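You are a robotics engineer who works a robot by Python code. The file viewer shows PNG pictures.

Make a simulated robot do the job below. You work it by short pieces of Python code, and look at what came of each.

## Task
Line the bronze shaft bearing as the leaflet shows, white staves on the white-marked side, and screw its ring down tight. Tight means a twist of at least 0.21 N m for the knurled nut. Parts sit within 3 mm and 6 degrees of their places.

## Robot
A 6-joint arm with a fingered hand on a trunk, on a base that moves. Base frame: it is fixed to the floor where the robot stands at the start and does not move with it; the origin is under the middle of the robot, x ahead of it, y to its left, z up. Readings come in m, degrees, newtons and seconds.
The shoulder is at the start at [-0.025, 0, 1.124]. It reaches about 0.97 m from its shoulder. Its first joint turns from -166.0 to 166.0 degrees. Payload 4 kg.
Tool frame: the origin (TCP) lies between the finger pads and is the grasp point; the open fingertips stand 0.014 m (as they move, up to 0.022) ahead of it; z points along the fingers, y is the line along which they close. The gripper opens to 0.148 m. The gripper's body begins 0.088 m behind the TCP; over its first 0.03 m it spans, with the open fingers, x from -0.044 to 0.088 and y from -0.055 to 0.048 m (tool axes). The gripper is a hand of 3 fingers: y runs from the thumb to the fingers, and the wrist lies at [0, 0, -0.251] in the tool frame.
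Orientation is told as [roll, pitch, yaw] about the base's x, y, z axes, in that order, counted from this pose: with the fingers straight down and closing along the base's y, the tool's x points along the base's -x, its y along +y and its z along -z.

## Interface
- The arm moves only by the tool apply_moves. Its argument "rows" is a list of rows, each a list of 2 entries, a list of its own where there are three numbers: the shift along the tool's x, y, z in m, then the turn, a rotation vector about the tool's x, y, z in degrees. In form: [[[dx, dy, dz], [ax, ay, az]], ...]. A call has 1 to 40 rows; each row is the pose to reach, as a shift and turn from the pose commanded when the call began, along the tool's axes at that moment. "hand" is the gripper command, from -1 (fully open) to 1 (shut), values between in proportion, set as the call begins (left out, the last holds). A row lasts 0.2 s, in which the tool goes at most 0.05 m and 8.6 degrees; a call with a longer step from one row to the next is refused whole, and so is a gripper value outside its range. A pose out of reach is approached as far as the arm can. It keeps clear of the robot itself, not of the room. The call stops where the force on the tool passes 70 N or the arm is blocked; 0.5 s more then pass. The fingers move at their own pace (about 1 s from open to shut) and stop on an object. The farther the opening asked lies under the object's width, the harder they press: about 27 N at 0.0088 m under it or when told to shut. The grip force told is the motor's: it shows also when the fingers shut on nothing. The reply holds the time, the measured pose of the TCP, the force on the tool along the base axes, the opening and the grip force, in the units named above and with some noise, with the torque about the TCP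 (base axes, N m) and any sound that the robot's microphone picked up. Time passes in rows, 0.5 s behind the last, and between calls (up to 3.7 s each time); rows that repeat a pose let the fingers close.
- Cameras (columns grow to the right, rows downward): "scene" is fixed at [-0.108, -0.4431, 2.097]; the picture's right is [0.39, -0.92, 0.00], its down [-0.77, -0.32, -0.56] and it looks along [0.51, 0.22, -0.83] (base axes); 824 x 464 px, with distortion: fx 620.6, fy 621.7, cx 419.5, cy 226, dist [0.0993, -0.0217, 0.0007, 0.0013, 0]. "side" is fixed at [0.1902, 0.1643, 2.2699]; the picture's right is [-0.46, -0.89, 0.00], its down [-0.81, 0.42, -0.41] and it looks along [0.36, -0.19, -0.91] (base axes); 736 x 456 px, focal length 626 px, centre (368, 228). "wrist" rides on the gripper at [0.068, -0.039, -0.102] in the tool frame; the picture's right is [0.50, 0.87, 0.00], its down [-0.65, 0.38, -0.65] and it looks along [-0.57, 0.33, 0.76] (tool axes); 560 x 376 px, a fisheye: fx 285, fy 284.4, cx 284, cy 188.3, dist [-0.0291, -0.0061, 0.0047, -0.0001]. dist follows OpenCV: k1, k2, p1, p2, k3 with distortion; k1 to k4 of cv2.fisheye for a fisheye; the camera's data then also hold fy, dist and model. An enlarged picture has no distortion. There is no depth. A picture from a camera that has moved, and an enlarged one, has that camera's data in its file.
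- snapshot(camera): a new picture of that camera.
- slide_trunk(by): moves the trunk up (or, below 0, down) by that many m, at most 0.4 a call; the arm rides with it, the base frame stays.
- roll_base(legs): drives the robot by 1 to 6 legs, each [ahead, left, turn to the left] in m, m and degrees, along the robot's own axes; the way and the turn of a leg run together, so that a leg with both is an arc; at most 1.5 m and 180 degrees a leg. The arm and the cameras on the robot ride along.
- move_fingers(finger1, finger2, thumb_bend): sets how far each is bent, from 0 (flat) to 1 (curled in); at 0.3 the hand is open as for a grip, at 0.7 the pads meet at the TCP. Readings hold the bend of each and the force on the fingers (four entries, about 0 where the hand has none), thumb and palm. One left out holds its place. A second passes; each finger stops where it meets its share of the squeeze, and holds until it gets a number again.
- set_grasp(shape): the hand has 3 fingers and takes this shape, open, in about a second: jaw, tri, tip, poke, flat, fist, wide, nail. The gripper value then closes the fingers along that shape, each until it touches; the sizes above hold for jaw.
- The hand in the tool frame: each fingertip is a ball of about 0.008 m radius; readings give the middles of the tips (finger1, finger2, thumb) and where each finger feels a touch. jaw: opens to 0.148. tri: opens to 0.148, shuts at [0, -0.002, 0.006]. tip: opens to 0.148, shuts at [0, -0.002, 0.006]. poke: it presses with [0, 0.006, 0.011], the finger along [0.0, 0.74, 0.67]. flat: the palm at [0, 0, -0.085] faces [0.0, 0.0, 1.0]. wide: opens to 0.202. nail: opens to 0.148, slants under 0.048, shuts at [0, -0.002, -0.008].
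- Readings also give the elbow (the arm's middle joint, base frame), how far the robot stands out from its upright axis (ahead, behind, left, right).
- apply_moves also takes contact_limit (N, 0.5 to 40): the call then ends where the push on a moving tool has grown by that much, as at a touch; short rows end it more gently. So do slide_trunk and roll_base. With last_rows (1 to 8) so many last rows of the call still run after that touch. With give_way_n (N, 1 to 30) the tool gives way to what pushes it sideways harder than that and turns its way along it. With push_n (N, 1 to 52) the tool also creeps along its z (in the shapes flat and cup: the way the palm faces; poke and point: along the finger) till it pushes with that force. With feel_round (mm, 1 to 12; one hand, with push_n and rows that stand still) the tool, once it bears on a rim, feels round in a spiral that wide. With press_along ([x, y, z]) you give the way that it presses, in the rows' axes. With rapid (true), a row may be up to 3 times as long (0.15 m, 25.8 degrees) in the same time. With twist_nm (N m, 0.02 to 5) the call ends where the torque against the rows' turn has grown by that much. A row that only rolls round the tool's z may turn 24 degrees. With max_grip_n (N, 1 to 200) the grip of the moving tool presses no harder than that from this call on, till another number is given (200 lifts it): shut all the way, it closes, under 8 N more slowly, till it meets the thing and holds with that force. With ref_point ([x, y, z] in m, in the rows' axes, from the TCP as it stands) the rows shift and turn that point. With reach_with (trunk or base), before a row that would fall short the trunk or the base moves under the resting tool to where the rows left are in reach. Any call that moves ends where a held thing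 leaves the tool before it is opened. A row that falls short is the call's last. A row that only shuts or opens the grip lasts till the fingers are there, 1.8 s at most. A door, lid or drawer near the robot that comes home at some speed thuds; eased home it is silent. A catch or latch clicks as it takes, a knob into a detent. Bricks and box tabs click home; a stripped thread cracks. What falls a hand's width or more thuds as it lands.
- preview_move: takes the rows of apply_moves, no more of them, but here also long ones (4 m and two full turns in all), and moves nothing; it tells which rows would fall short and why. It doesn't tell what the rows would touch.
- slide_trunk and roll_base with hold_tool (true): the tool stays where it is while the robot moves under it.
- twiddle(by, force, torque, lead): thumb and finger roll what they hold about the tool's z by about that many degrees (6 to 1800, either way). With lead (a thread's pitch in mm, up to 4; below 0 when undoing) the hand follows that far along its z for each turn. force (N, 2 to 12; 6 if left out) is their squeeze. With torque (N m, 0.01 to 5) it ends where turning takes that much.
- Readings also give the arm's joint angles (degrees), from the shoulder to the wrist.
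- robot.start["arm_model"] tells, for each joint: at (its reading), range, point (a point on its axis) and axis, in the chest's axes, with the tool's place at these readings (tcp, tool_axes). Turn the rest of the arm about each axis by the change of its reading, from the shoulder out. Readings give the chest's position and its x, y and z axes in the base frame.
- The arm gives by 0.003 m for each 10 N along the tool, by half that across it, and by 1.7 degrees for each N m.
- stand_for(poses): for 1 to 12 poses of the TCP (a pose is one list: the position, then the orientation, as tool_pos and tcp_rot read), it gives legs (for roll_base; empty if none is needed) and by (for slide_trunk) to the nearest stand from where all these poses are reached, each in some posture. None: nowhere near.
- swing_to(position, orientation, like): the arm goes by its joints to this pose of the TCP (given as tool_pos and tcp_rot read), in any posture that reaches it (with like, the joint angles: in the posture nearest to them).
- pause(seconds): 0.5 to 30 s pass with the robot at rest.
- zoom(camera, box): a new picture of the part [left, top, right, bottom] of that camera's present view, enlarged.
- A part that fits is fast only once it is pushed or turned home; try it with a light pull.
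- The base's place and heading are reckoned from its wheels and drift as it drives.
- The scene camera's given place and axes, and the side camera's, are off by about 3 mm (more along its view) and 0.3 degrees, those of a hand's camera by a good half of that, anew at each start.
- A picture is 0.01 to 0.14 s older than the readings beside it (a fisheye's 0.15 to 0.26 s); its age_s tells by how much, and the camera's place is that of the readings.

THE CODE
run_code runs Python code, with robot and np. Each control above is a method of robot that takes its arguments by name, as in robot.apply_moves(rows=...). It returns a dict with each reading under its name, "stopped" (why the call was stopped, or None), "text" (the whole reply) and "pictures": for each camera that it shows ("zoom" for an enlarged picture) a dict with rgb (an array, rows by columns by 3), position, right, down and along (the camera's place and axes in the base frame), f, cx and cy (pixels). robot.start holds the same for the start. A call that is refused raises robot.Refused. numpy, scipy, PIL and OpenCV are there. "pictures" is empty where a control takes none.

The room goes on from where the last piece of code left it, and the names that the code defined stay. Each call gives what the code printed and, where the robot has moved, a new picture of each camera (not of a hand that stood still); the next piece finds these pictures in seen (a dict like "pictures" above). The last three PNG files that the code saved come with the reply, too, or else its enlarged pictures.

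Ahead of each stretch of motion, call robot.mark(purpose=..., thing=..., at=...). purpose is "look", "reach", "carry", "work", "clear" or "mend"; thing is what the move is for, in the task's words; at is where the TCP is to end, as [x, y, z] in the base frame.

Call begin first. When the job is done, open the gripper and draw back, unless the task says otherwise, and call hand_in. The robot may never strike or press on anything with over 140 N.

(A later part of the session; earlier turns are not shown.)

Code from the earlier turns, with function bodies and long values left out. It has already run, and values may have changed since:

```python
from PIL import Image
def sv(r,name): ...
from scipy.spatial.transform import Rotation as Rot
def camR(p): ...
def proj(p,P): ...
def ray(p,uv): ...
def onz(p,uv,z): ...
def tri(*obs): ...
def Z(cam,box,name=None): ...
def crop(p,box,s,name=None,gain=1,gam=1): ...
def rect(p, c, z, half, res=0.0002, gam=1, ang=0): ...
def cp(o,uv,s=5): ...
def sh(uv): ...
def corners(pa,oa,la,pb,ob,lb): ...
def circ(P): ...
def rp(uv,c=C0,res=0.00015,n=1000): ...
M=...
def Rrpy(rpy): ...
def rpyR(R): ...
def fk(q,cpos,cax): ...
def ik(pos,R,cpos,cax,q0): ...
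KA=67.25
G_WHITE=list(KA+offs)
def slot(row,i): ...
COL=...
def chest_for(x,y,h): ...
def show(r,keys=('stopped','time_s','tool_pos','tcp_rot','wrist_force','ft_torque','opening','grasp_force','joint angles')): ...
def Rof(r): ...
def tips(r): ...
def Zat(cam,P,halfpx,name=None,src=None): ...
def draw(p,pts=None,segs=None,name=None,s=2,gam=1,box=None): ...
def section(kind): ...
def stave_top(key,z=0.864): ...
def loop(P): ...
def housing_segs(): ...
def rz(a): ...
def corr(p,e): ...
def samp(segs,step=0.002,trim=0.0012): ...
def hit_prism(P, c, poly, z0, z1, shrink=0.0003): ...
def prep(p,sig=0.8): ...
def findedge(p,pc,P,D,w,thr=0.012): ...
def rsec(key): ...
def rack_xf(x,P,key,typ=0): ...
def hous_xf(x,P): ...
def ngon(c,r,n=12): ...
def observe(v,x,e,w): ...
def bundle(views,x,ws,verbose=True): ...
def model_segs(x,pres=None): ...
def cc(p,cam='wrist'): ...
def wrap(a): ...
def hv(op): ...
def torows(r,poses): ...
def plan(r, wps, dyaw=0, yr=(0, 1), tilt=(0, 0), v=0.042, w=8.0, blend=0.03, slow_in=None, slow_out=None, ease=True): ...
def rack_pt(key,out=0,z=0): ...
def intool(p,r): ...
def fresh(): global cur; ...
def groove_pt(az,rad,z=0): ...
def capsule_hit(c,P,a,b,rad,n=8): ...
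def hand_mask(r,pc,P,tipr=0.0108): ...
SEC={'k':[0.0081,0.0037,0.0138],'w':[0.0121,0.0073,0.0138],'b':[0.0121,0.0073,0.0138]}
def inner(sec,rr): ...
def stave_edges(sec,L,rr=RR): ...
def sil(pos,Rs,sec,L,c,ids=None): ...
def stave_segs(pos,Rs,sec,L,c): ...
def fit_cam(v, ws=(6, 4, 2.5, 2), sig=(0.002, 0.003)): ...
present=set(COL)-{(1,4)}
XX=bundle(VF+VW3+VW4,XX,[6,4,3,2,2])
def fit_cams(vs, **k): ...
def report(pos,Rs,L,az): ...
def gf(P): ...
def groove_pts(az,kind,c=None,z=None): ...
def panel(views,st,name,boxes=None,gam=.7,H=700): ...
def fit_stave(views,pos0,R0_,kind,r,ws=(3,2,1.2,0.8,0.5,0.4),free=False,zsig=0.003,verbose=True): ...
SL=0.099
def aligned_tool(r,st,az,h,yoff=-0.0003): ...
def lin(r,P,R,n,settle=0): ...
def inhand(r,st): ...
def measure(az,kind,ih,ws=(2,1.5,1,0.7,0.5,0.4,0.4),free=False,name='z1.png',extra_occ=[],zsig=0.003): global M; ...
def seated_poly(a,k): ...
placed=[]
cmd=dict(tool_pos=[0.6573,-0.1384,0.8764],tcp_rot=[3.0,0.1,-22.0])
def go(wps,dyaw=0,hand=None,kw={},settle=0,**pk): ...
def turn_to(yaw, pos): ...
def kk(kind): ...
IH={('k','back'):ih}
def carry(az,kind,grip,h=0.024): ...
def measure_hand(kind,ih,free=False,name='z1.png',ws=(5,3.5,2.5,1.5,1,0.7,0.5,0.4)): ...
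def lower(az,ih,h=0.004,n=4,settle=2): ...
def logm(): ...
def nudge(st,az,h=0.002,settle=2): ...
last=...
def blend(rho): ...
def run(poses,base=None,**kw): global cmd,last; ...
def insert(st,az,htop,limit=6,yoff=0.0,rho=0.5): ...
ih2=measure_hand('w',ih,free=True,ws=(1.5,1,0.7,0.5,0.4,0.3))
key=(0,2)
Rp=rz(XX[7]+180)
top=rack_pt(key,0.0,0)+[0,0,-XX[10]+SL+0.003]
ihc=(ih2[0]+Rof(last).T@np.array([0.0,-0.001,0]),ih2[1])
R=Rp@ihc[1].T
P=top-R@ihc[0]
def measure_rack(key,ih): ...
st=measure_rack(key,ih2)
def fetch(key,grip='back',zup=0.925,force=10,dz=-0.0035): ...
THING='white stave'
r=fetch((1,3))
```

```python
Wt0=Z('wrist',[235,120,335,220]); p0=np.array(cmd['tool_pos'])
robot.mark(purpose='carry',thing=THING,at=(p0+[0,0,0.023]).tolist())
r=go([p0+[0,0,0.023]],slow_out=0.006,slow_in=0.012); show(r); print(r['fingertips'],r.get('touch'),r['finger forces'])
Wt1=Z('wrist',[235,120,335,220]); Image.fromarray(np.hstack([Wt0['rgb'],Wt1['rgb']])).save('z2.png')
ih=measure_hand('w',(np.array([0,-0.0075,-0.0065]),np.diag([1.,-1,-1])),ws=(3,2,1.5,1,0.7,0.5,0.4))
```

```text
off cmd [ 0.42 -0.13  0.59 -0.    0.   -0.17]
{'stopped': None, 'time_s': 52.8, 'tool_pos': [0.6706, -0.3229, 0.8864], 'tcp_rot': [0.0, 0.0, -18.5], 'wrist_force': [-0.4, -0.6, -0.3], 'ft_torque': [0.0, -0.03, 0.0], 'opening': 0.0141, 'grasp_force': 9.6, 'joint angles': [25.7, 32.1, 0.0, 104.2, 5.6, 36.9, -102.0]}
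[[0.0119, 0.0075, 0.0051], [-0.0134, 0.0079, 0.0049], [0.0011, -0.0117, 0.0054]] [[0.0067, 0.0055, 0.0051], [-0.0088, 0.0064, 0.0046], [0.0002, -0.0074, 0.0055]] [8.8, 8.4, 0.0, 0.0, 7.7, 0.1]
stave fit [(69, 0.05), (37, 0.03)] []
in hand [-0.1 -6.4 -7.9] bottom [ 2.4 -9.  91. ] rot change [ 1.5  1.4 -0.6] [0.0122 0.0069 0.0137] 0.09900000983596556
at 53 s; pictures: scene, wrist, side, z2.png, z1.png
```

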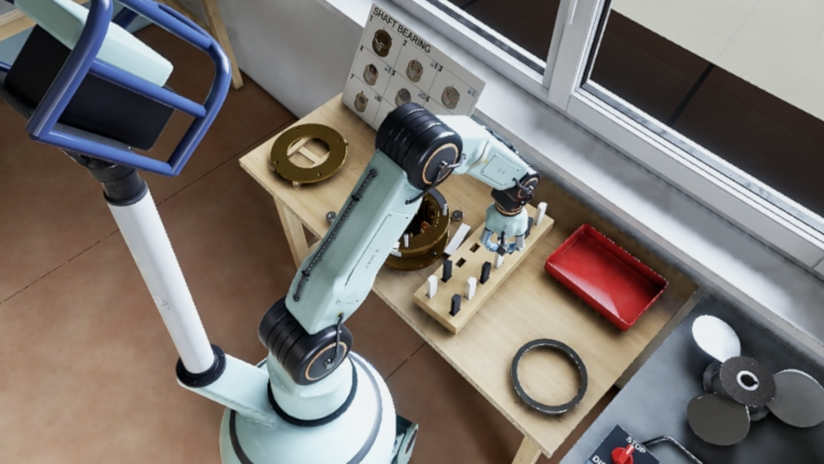

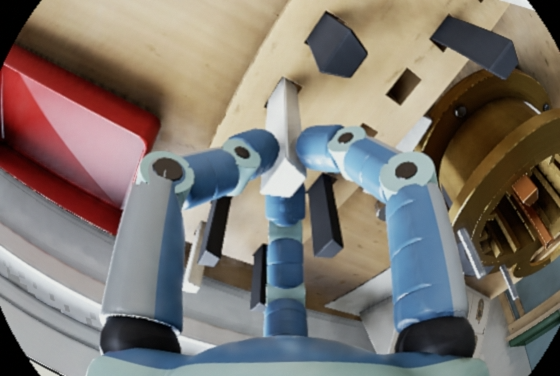

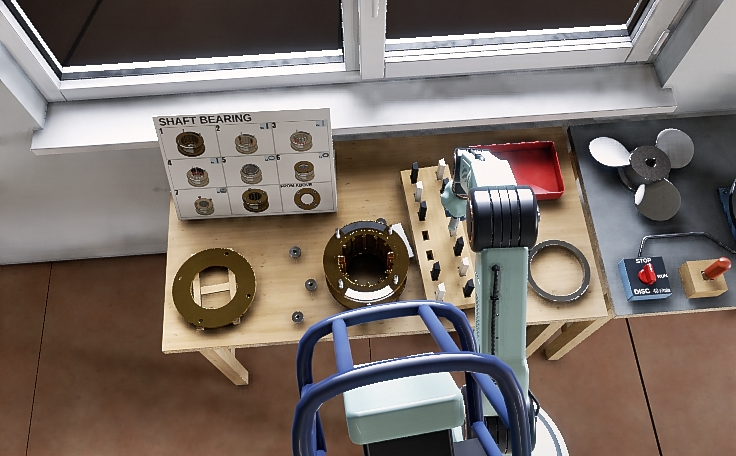

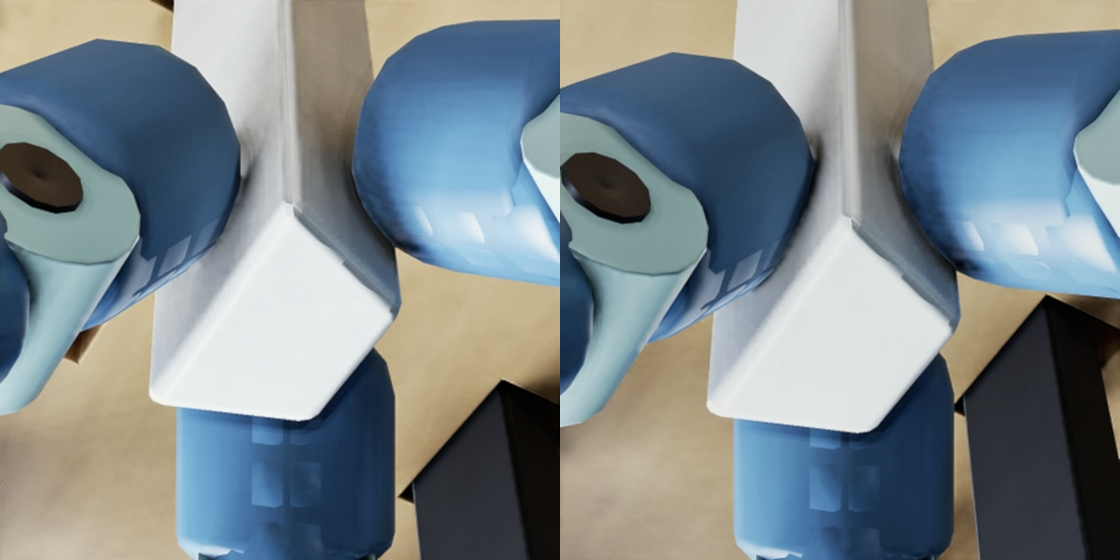

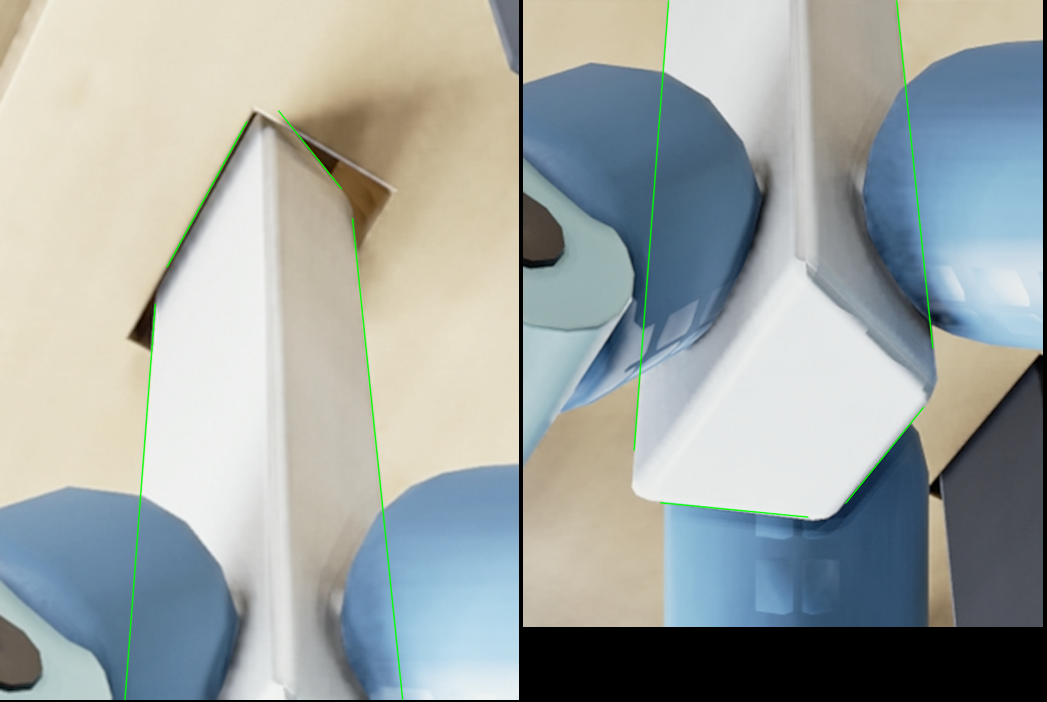

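```python
IH['s','back']=(np.array([-0.0002,-0.0065,-0.0078]),Rot.from_rotvec(np.radians([1.2,0.6,0])).as_matrix()@np.diag([1.,-1,-1]))
def carry(az,kind,grip,h=0.026,zc=1.012):
    ih=IH[kk(kind),grip]; Rg=rz(az-KA+XX[3]-90); R=Rg@ih[1].T; t=groove_pt(az,0.0659,h+SL)-R@ih[0]
    yaw=rpyR(R)[2]; tl=np.degrees(Rot.from_matrix(R@Rrpy([0,0,yaw]).T).as_rotvec())[:2]; p0=np.array(cmd['tool_pos'])
    robot.mark(purpose='carry',thing=THING,at=t.tolist())
    L1=zc-p0[2]; L2=np.linalg.norm(t[:2]-p0[:2]); L3=abs(zc-t[2]); f0=max(0.01,0.9-p0[2])/(L1+L2+L3)
    r=go([[p0[0],p0[1],zc],[t[0],t[1],zc],t],dyaw=turn_to(yaw,t),yr=(f0+0.02,0.97),tilt=tl,blend=[0.035,0.02],slow_out=0.008,slow_in=0.008); show(r); print(r['fingertips'],r['finger forces']); return r
az=G_WHITE[5]
r=carry(az,'w','back'); ih=measure_hand('w',IH['s','back'],ws=(3,2,1.5,1,0.7,0.5,0.4))
```

```text
off cmd [-1.63 -0.34  0.37 -0.   -0.14  0.26]
{'stopped': None, 'time_s': 55.6, 'tool_pos': [0.6368, -0.1229, 0.9766], 'tcp_rot': [1.3, -0.7, -45.6], 'wrist_force': [0.4, -0.7, -0.7], 'ft_torque': [0.0, 0.0, 0.03], 'opening': 0.0145, 'grasp_force': 10.0, 'joint angles': [2.5, 11.8, 0.0, 120.1, 1.2, 39.2, -48.0]}
[[0.0119, 0.0075, 0.0051], [-0.0134, 0.0079, 0.0049], [0.0011, -0.0117, 0.0054]] [9.1, 9.1, 0.1, 0.0, 7.9, 0.0]
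stave fit [(70, 0.04), (39, 0.04)] []
in hand [ 1.  -7.6 -9. ] bottom [ 1.5 -8.7 90. ] rot change [-0.5 -0.3  0.3] [0.0122 0.0069 0.0137] 0.09899995773291792
at 56 s; pictures: scene, wrist, side, z1.png
```

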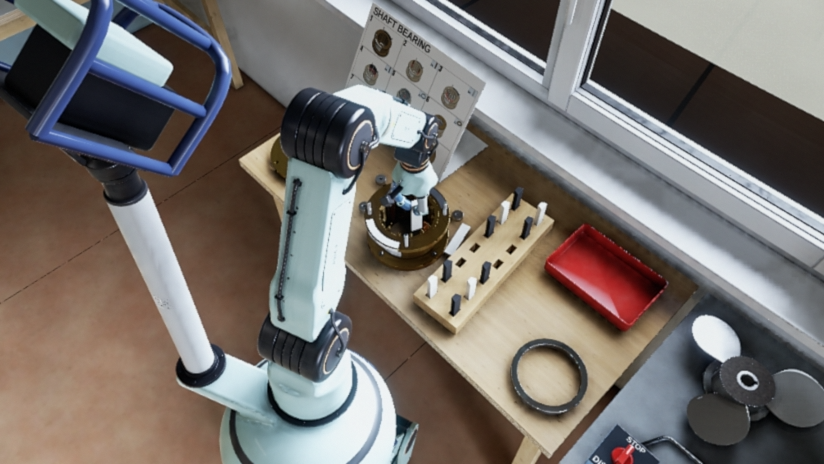

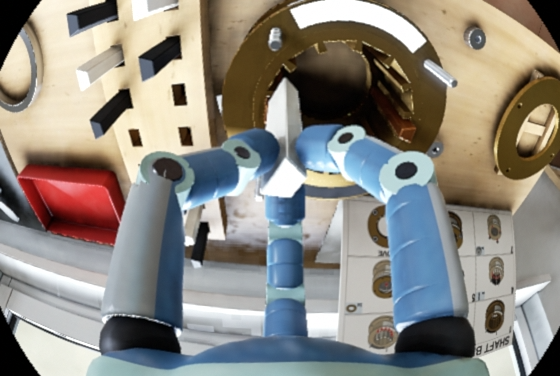

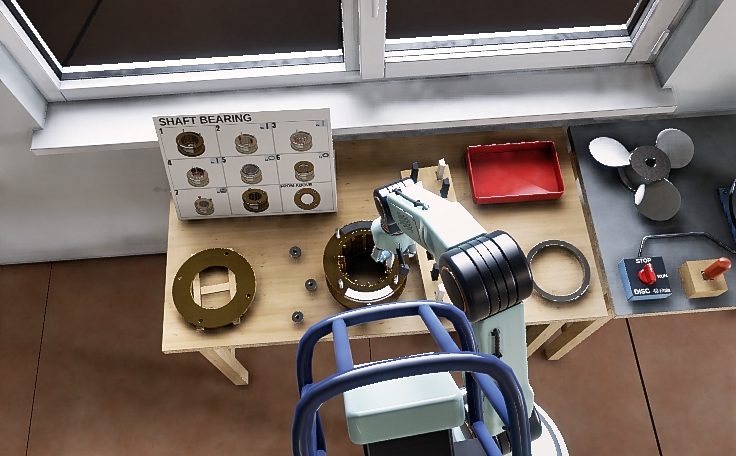

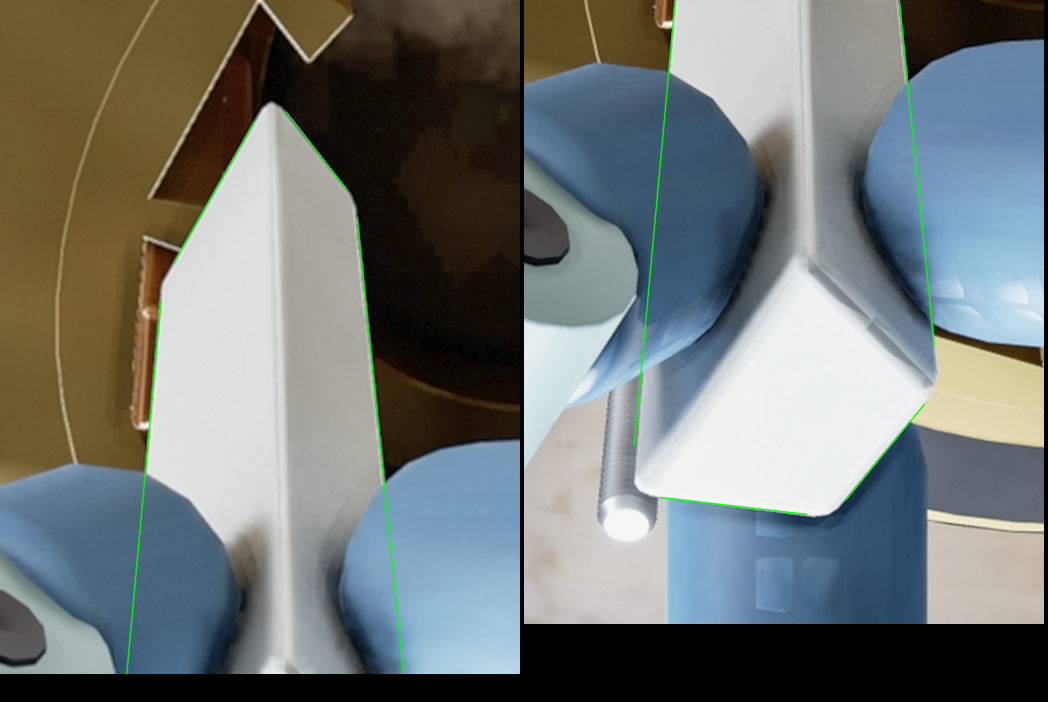

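```python
def lower(az,ih,h=0.004,n=4):
    global last
    Rg=rz(az-KA+XX[3]-90); R=Rg@ih[1].T; P=groove_pt(az,0.0659,h+SL)-R@ih[0]
    robot.mark(purpose='carry',thing=THING,at=P.tolist())
    r=run(lin(cmd,P,R,n),base=cmd)
    if not r['stopped']: last=robot.pause(seconds=0.5)
    show(last); return last
r=lower(az,ih); st=measure(az,'w',ih,ws=(1.5,1,0.7,0.5,0.4,0.4)); logm(); print(inhand(last,st)[0])
```

```text
off cmd [ 0.74  0.67  0.09 -0.26 -0.19 -0.12]
{'stopped': None, 'time_s': 57.3, 'tool_pos': [0.6407, -0.122, 0.9531], 'tcp_rot': [0.6, -0.6, -45.7], 'wrist_force': [-0.4, -0.1, -0.3], 'ft_torque': [-0.02, 0.03, -0.01], 'opening': 0.0145, 'grasp_force': 9.9, 'joint angles': [2.4, 15.1, 0.0, 120.0, 0.8, 36.4, -47.7]}
cam wrist 121 0.13 [ 1.01 -0.33  1.09] [0.019 0.026 0.001]
cam scene 117 0.17 [ 0.07 -0.12  0.53] [ 0.001 -0.     0.03 ]
cam side 146 0.1 [ 0.05  0.03 -0.51] [ 0.005 -0.009 -0.021]
stave fit [(71, 0.04), (39, 0.04), (85, 0.19), (33, 0.41)] [ 0.01  0.11 -0.11  0.04]
top in groove frame [ -0.68  -1.21 100.77] bottom [-0.16 -0.75  1.77] rot [ 0.26 -0.3  -0.15]
[ 0.0003 -0.0074 -0.0066]
at 57 s; pictures: scene, wrist, side, z1.png
```

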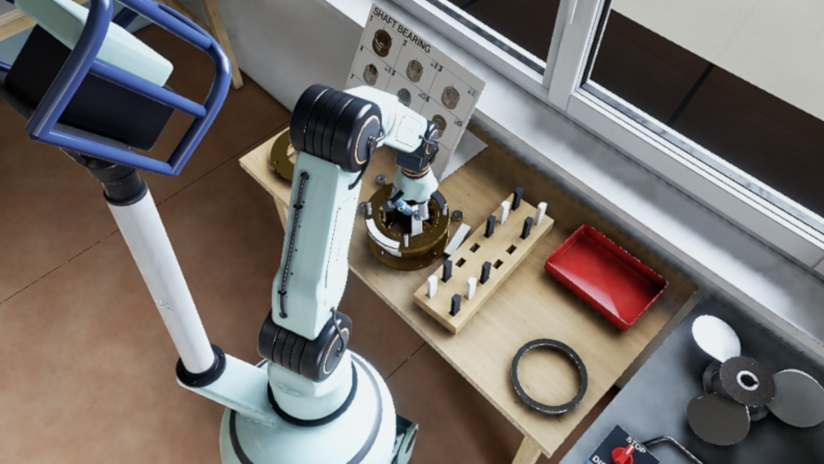

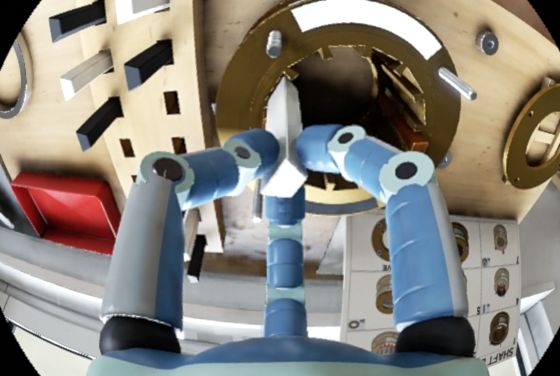

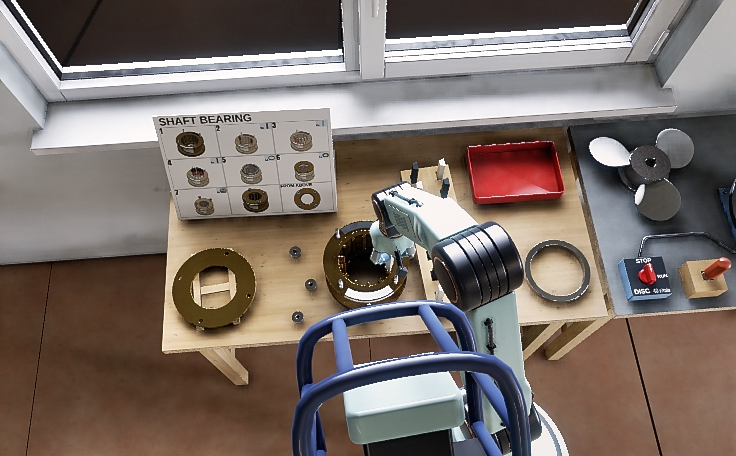

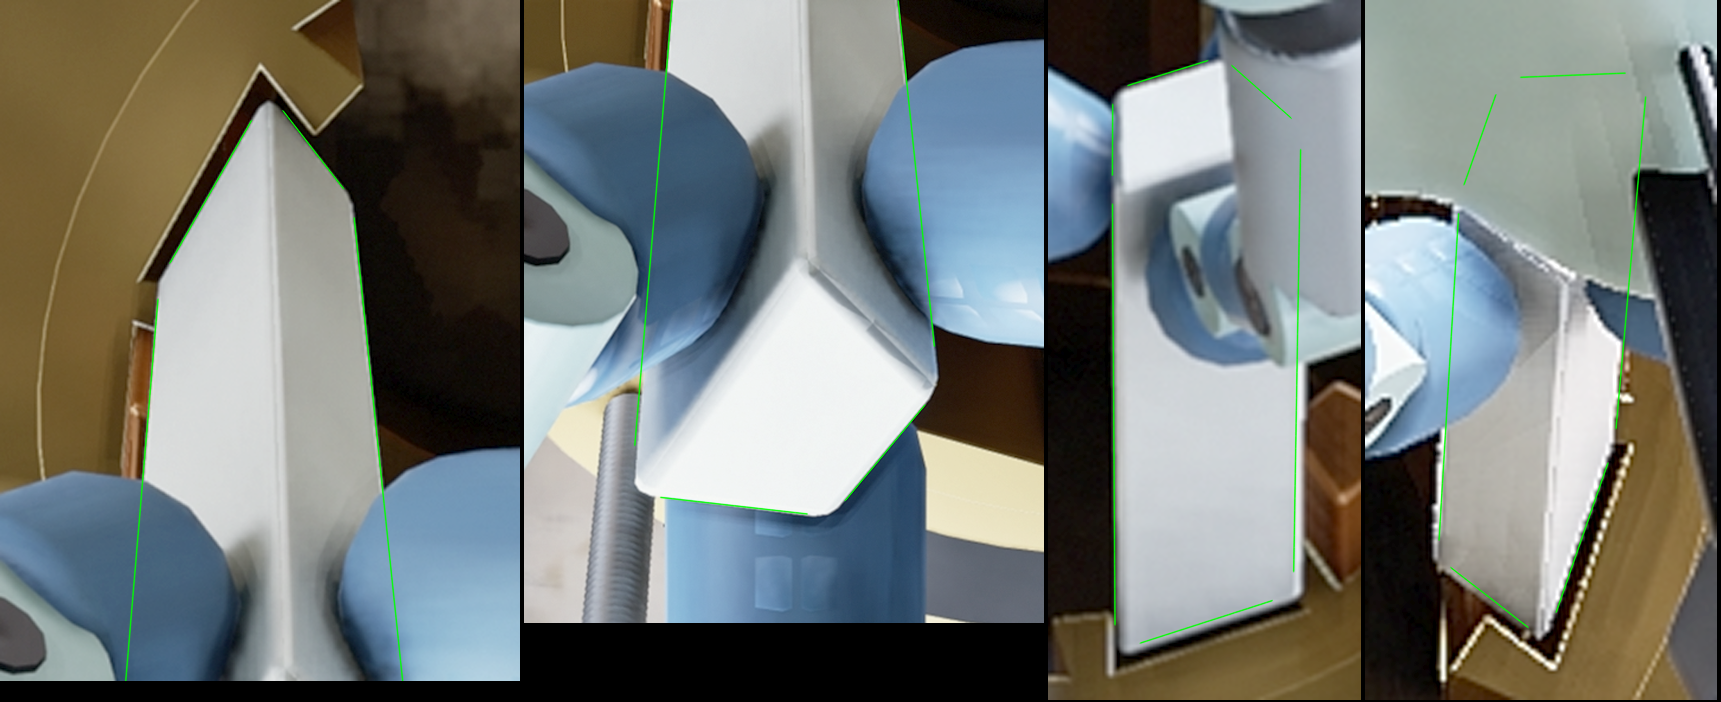

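```python
Rg=rz(az-KA+XX[3]-90)
for d in ([0,0,0],[-0.5,-0.3,-1.5],[-0.9,-0.5,-2.5]):
    s2=fit_stave(M['views'],st[0]+Rg@np.array(d)*1e-3,st[1],'w',last,ws=(1.2,1.2,1,0.7,0.5,0.4),free=True); report(s2[0],s2[1],s2[3],az); print(s2[2],s2[3])
panel(M['views'],s2,'z1.png')
p,pc=M['views'][2]; draw(pc,segs=model_segs(XX),name='z2.png',gam=.7,box=(250,180,520,400),s=4);
p,pc=M['views'][3]; draw(pc,segs=model_segs(XX),name='z3.png',gam=.7,box=(270,160,520,380),s=4);
```

```text
stave fit [(71, 0.04), (40, 0.02), (86, 0.12), (33, 0.24)] [-0.08  0.04 -0.08  0.08]
top in groove frame [-1.23 -1.74 99.74] bottom [-1.13 -1.17 -0.54] rot [ 0.33 -0.06 -0.19]
[0.0124 0.0073 0.0137] 0.10028602510556177
stave fit [(71, 0.04), (40, 0.02), (86, 0.1), (33, 0.23)] [-0.1   0.03 -0.09  0.09]
top in groove frame [-1.3  -1.79 99.65] bottom [-1.16 -1.18 -0.62] rot [ 0.34 -0.08 -0.19]
[0.0125 0.0073 0.0137] 0.10026774977468951
stave fit [(71, 0.04), (40, 0.02), (86, 0.1), (33, 0.23)] [-0.11  0.04 -0.09  0.09]
top in groove frame [-1.35 -1.83 99.58] bottom [-1.17 -1.18 -0.61] rot [ 0.37 -0.1  -0.21]
[0.0125 0.0073 0.0137] 0.1001942376807473
at 57 s; pictures: z1.png, z2.png, z3.png
```

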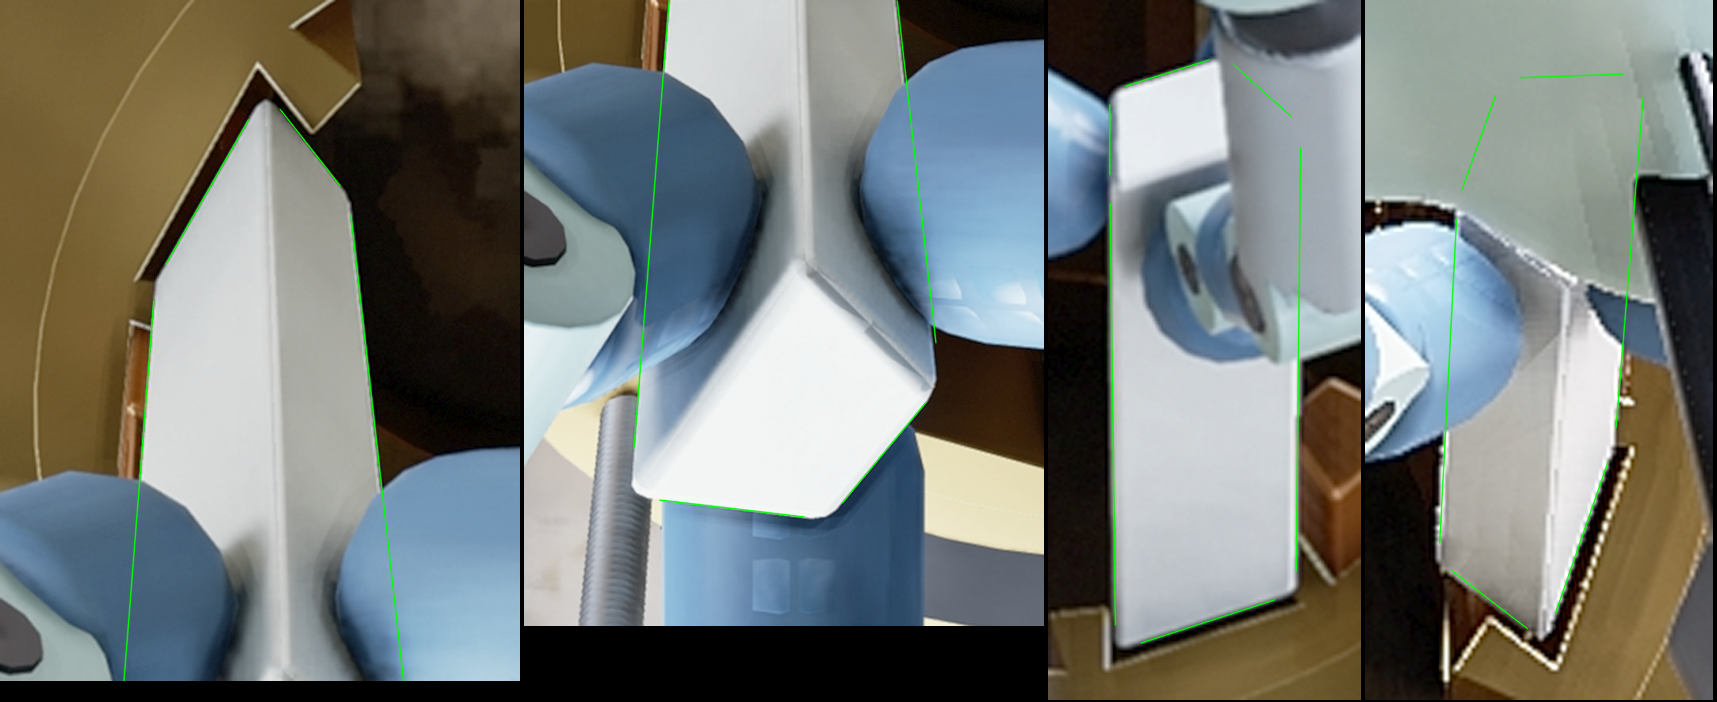

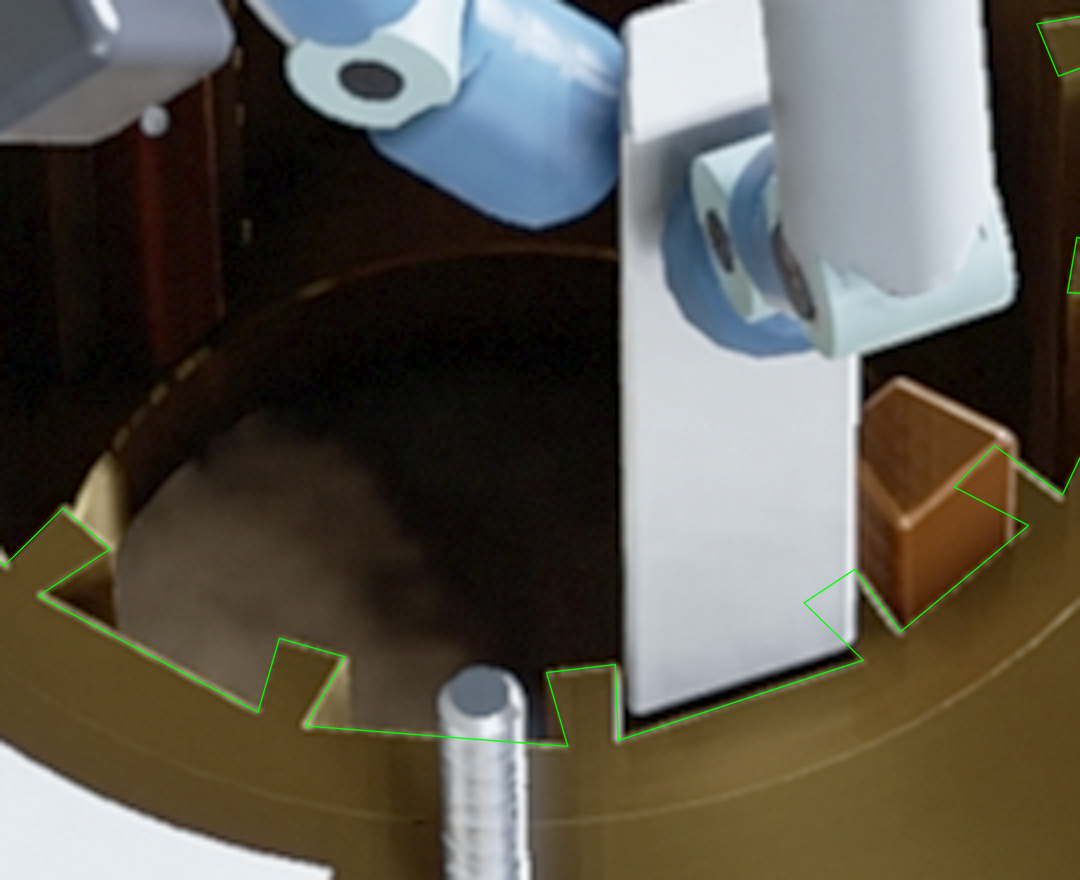

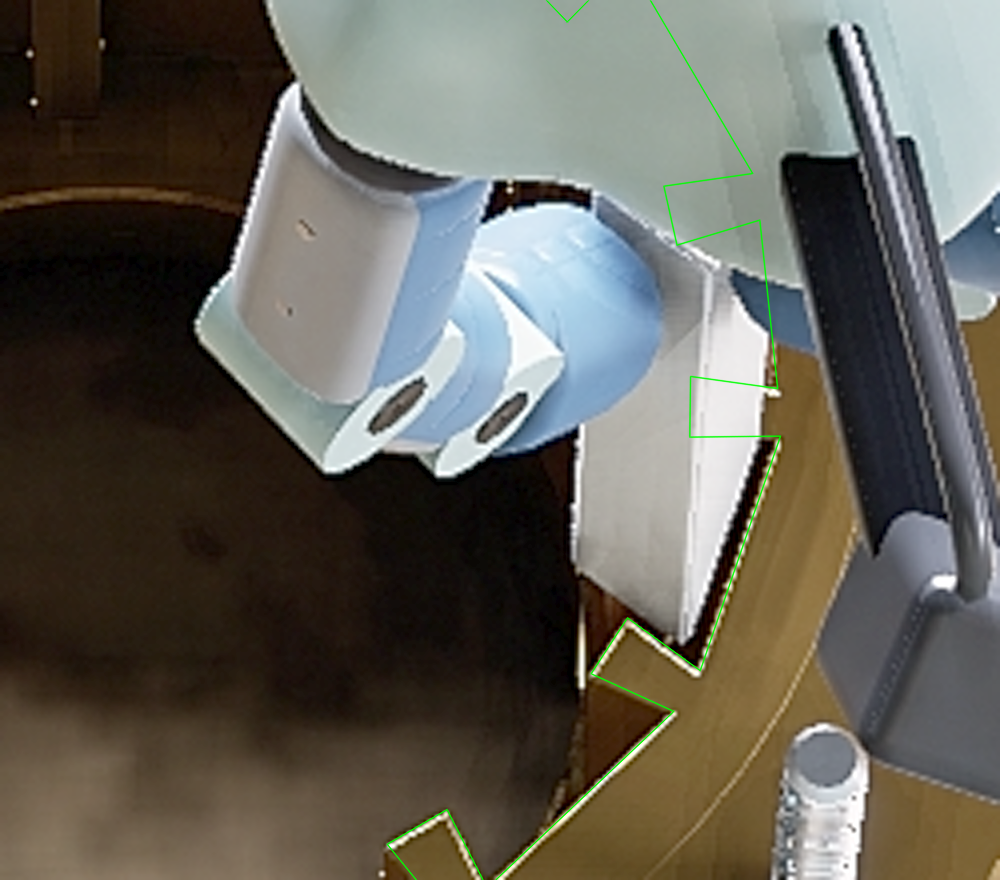

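```python
SL=0.100; SEC['w']=SEC['b']=[0.0124,0.0073,0.0137]
st=(s2[0],s2[1],s2[2],s2[3]); IH['s','back']=inhand(last,st); print(IH['s','back'][0])
def insert(st,az,htop,limit=5,yoff=0.0,rho=0.6):
    r=last; h0=st[0][2]-st[3]-XX[2]
    P1,R1=aligned_tool(r,st,az,max(h0-0.001,0.0012) if h0>-0.001 else h0,yoff); P2,_=aligned_tool(r,st,az,htop-st[3],yoff)
    robot.mark(purpose='carry',thing=THING,at=P2.tolist())
    poses=[(P1,R1)]; d=P1[2]-P2[2]; zs=[0.001,0.003,0.006]+list(np.linspace(0.006,d,int((d-0.006)/0.005)+2)[1:])
    poses+=[(P1-[0,0,z],R1) for z in zs]
    r=run(poses,base=blend(rho),contact_limit=limit); show(r); print('aim',P2,r['fingertips'],r['finger forces']); return r
r=insert(st,az,0.041)
fresh(); Z('wrist',[200,30,400,230],'z1.png');
```

```text
[-0.0003 -0.0068 -0.0054]
off cmd [ 0.01  0.08 -0.92 -0.32  0.24 -0.27]
{'stopped': None, 'time_s': 60.8, 'tool_pos': [0.638, -0.1224, 0.8936], 'tcp_rot': [0.6, -0.6, -45.7], 'wrist_force': [-0.8, -0.3, 0.3], 'ft_torque': [0.0, 0.01, -0.02], 'opening': 0.014, 'grasp_force': 9.7, 'joint angles': [2.4, 22.0, 0.0, 122.0, 1.1, 27.5, -48.0]}
aim [ 0.6385 -0.1223  0.8946] [[0.0119, 0.0075, 0.0051], [-0.013, 0.0081, 0.0057], [0.0011, -0.0117, 0.0054]] [9.1, 9.4, 0.0, 0.1, 7.4, 0.0]
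at 61 s; pictures: scene, wrist, side, z1.png
```

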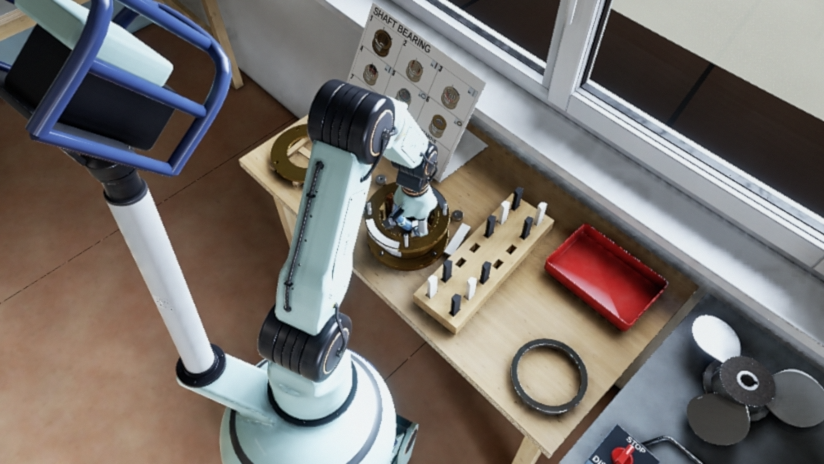

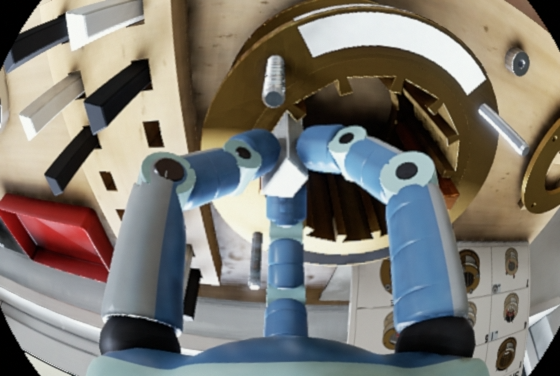

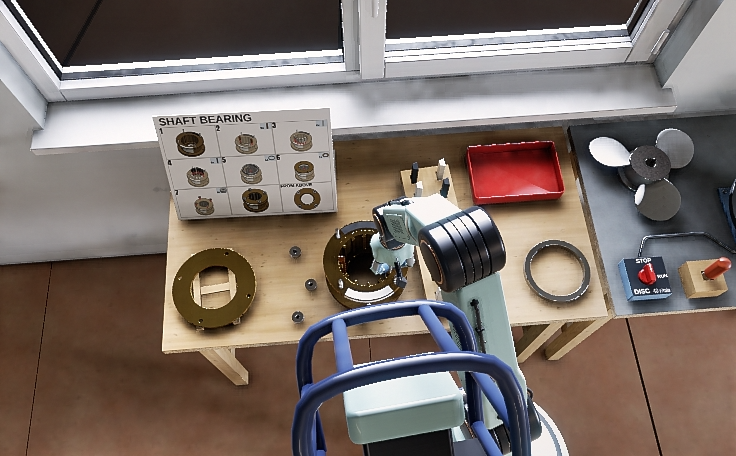

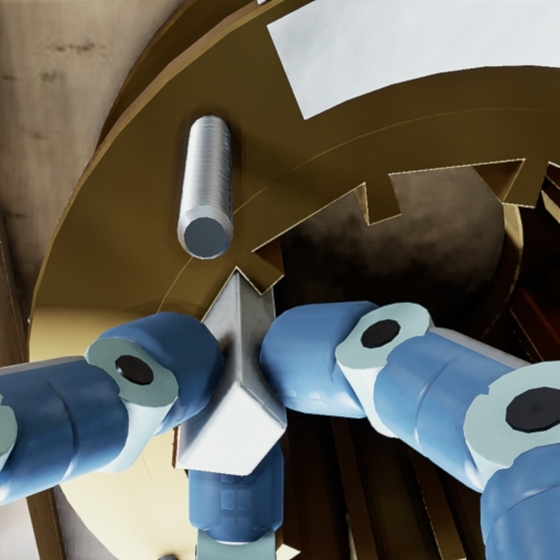

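```python
placed.append((az,'w'))
def goodgrip(r):
    t=np.array(r['fingertips']); rho=np.linalg.norm(t[:,:2],axis=1); ang=np.degrees(np.arctan2(t[:,1],t[:,0]))
    ok=r['stopped'] is None and rho.min()>0.0095 and rho.max()<0.018 and np.abs(wrap(ang-[30,150,-90])).max()<16 and np.ptp(t[:,2])<0.003
    if not ok: print('GRIP NOT AS EXPECTED',rho,ang)
    return ok
def carry(az,kind,grip,h=0.006,zc=1.014):
    global last
    ih=IH[kk(kind),grip]; Rg=rz(az-KA+XX[3]-90); R=Rg@ih[1].T; t=groove_pt(az,0.0659,h+SL)-R@ih[0]
    yaw=rpyR(R)[2]; tl=np.degrees(Rot.from_matrix(R@Rrpy([0,0,yaw]).T).as_rotvec())[:2]; p0=np.array(cmd['tool_pos'])
    robot.mark(purpose='carry',thing=THING,at=t.tolist())
    L1=zc-p0[2]; L2=np.linalg.norm(t[:2]-p0[:2]); L3=abs(zc-t[2]); Lt=L1+L2+L3-0.025; f0=max(0.01,0.91-p0[2])/Lt
    r=go([[p0[0],p0[1],zc],[t[0],t[1],zc],t],dyaw=turn_to(yaw,t),yr=(f0,1-0.022/Lt),tilt=tl,blend=[0.035,0.02],slow_out=0.008,slow_in=0.004)
    if not r['stopped']: last=robot.pause(seconds=0.5)
    show(last); print(last['fingertips'],last['finger forces']); return last
az=G_WHITE[4]
r=fetch((1,1))
if goodgrip(r):
    r=carry(az,'w','back'); st=measure(az,'w',IH['s','back'],ws=(3,2,1.2,1.2,1,0.7,0.5,0.4)); logm(); print(inhand(last,st)[0])
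```

```text
off cmd [-0.11 -0.04 -0.2  -0.13 -0.06  0.07]
off cmd [-0.09 -0.03 -0.07 -0.11 -0.05  0.06]
{'stopped': None, 'time_s': 65.1, 'tool_pos': [0.565, -0.2883, 0.8626], 'tcp_rot': [-0.1, -0.1, -18.2], 'wrist_force': [-0.1, -0.1, -0.2], 'ft_torque': [-0.03, 0.02, 0.03], 'opening': 0.0149, 'grasp_force': 9.7, 'joint angles': [27.7, 25.3, 0.0, 126.6, 9.7, 21.4, -108.6]}
[ 0.5651 -0.2883  0.8627] [[0.0118, 0.0069, 0.006], [-0.015, 0.0087, 0.0044], [0.0006, -0.0116, 0.0053]] [[0.0072, 0.005, 0.0062], [-0.009, 0.0066, 0.0047], [-0.0001, -0.0068, 0.005]] [8.2, 7.9, 0.0, 0.0, 7.4, 0.1]
off cmd [-0.53  0.91 -0.47 -0.08  0.26  0.08]
{'stopped': None, 'time_s': 68.9, 'tool_pos': [0.6239, -0.0981, 0.9593], 'tcp_rot': [0.7, -0.7, -72.1], 'wrist_force': [-0.1, 0.2, -0.2], 'ft_torque': [0.0, 0.04, 0.0], 'opening': 0.0141, 'grasp_force': 9.7, 'joint angles': [-1.5, 12.3, 0.0, 123.0, -1.1, 36.0, -15.9]}
[[0.0118, 0.0069, 0.006], [-0.0139, 0.0076, 0.0056], [0.0006, -0.0116, 0.0053]] [9.3, 8.9, 0.1, 0.1, 7.0, 0.0]
cam wrist 129 0.09 [ 0.49 -0.1   1.07] [ 0.005  0.029 -0.017]
cam scene 122 0.14 [ 0.09 -0.14  0.49] [ 0.    -0.001  0.035]
cam side 95 0.07 [-0.03 -0.02 -0.02] [ 0.003 -0.01  -0.009]
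stave fit [(69, 0.03), (39, 0.02), (81, 0.14), (14, 0.05)] [-0.01 -0.02  0.05  0.05]
top in groove frame [ -0.28  -0.49 106.59] bottom [-1.09  1.08  6.61] rot [0.9  0.46 0.14]
[-0.0015 -0.0058 -0.0062]
at 69 s; pictures: scene, wrist, side, z1.png
```

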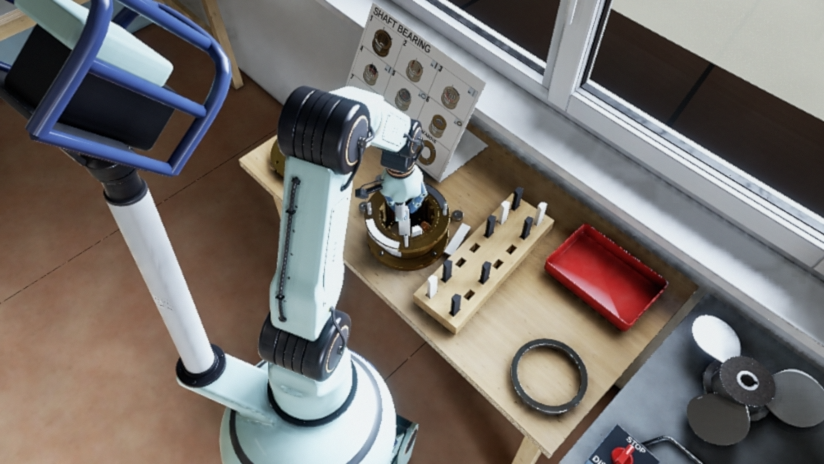

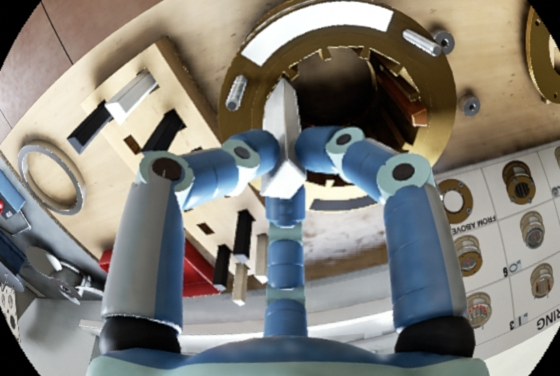

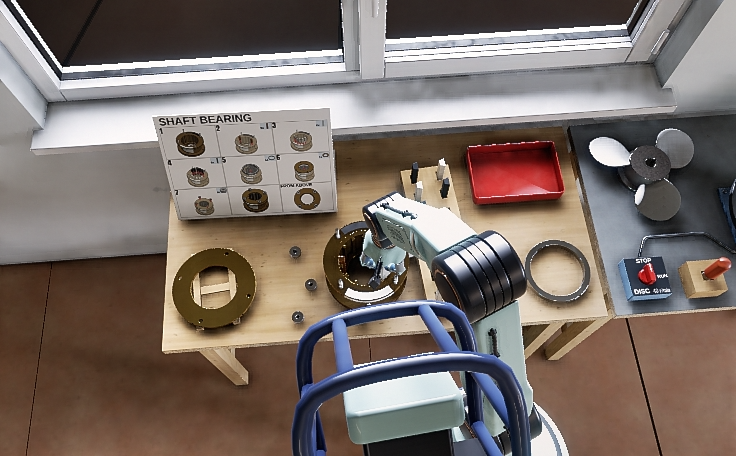

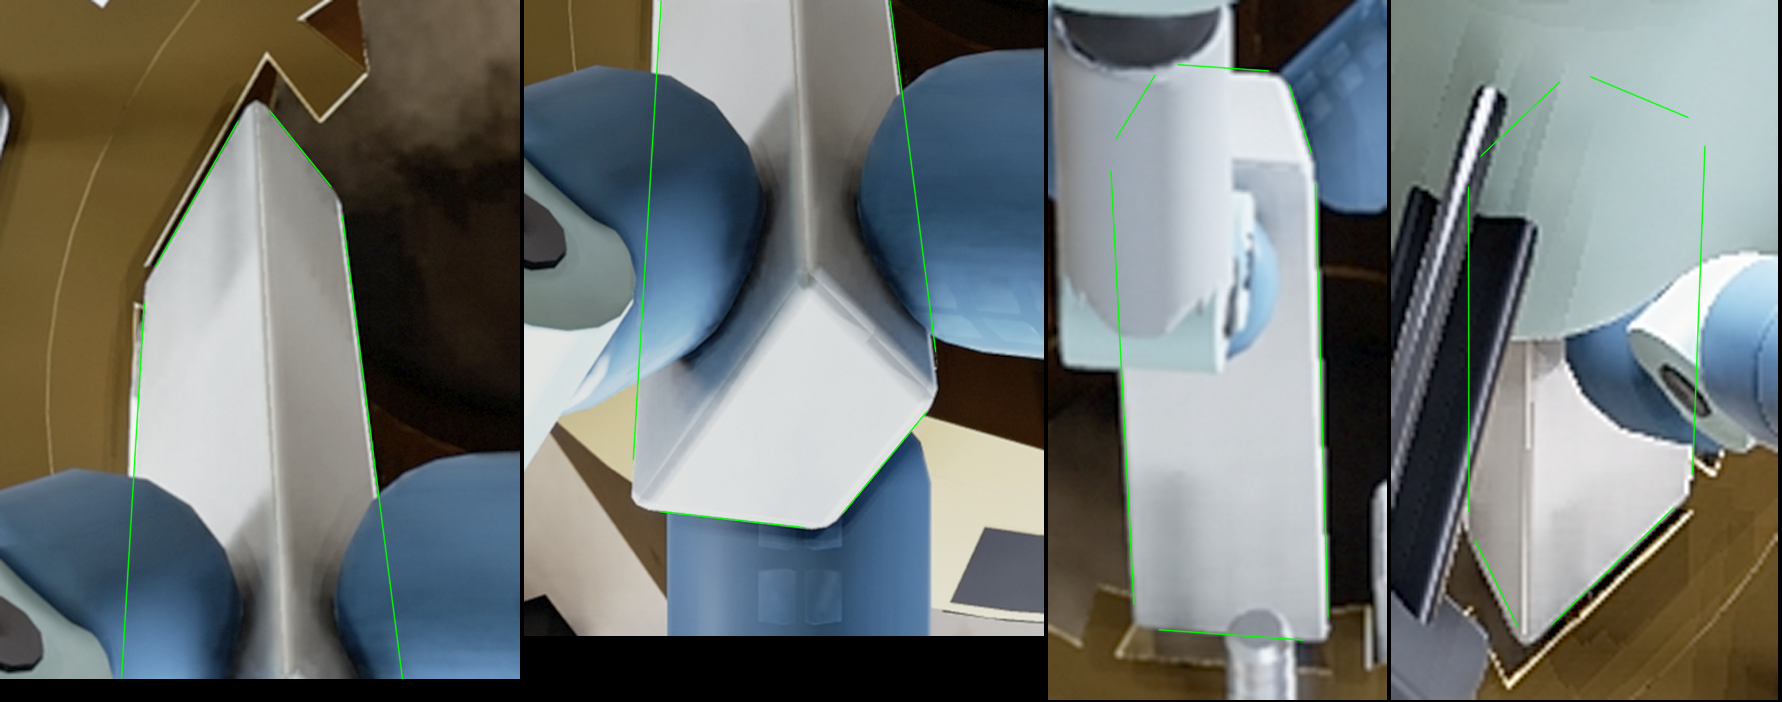

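```python
def insert(st,az,htop,limit=5,yoff=0.0,rho=0.6):
    r=last; h0=st[0][2]-st[3]-XX[2]
    P1,R1=aligned_tool(r,st,az,max(h0-0.002,0.0012) if h0>-0.001 else h0,yoff); P2,_=aligned_tool(r,st,az,htop-st[3],yoff)
    robot.mark(purpose='carry',thing=THING,at=P2.tolist())
    poses=[(P1,R1)]; d=P1[2]-P2[2]; zs=[0.002,0.0045,0.0075]+list(np.linspace(0.0075,d,int((d-0.0075)/0.005)+2)[1:])
    poses+=[(P1-[0,0,z],R1) for z in zs]
    r=run(poses,base=blend(rho),contact_limit=limit); show(r); print('aim',P2,r['fingertips'],r['finger forces']); return r
r=insert(st,az,0.063)
fresh(); Z('wrist',[170,30,370,230],'z1.png');
```

```text
off cmd [-1.22 -0.66  1.47  0.19 -0.11  0.19]
{'stopped': None, 'time_s': 71.5, 'tool_pos': [0.6227, -0.0989, 0.9174], 'tcp_rot': [1.9, -0.1, -72.1], 'wrist_force': [-0.3, 0.2, -1.0], 'ft_torque': [0.04, 0.0, 0.01], 'opening': 0.0142, 'grasp_force': 9.9, 'joint angles': [-0.8, 17.3, 0.0, 125.2, 0.7, 28.1, -18.1]}
aim [ 0.6234 -0.0979  0.9158] [[0.0108, 0.0069, 0.0057], [-0.0139, 0.0076, 0.0056], [0.0006, -0.0116, 0.0053]] [9.7, 9.6, 0.0, 0.1, 6.2, 0.0]
at 72 s; pictures: scene, wrist, side, z1.png
```

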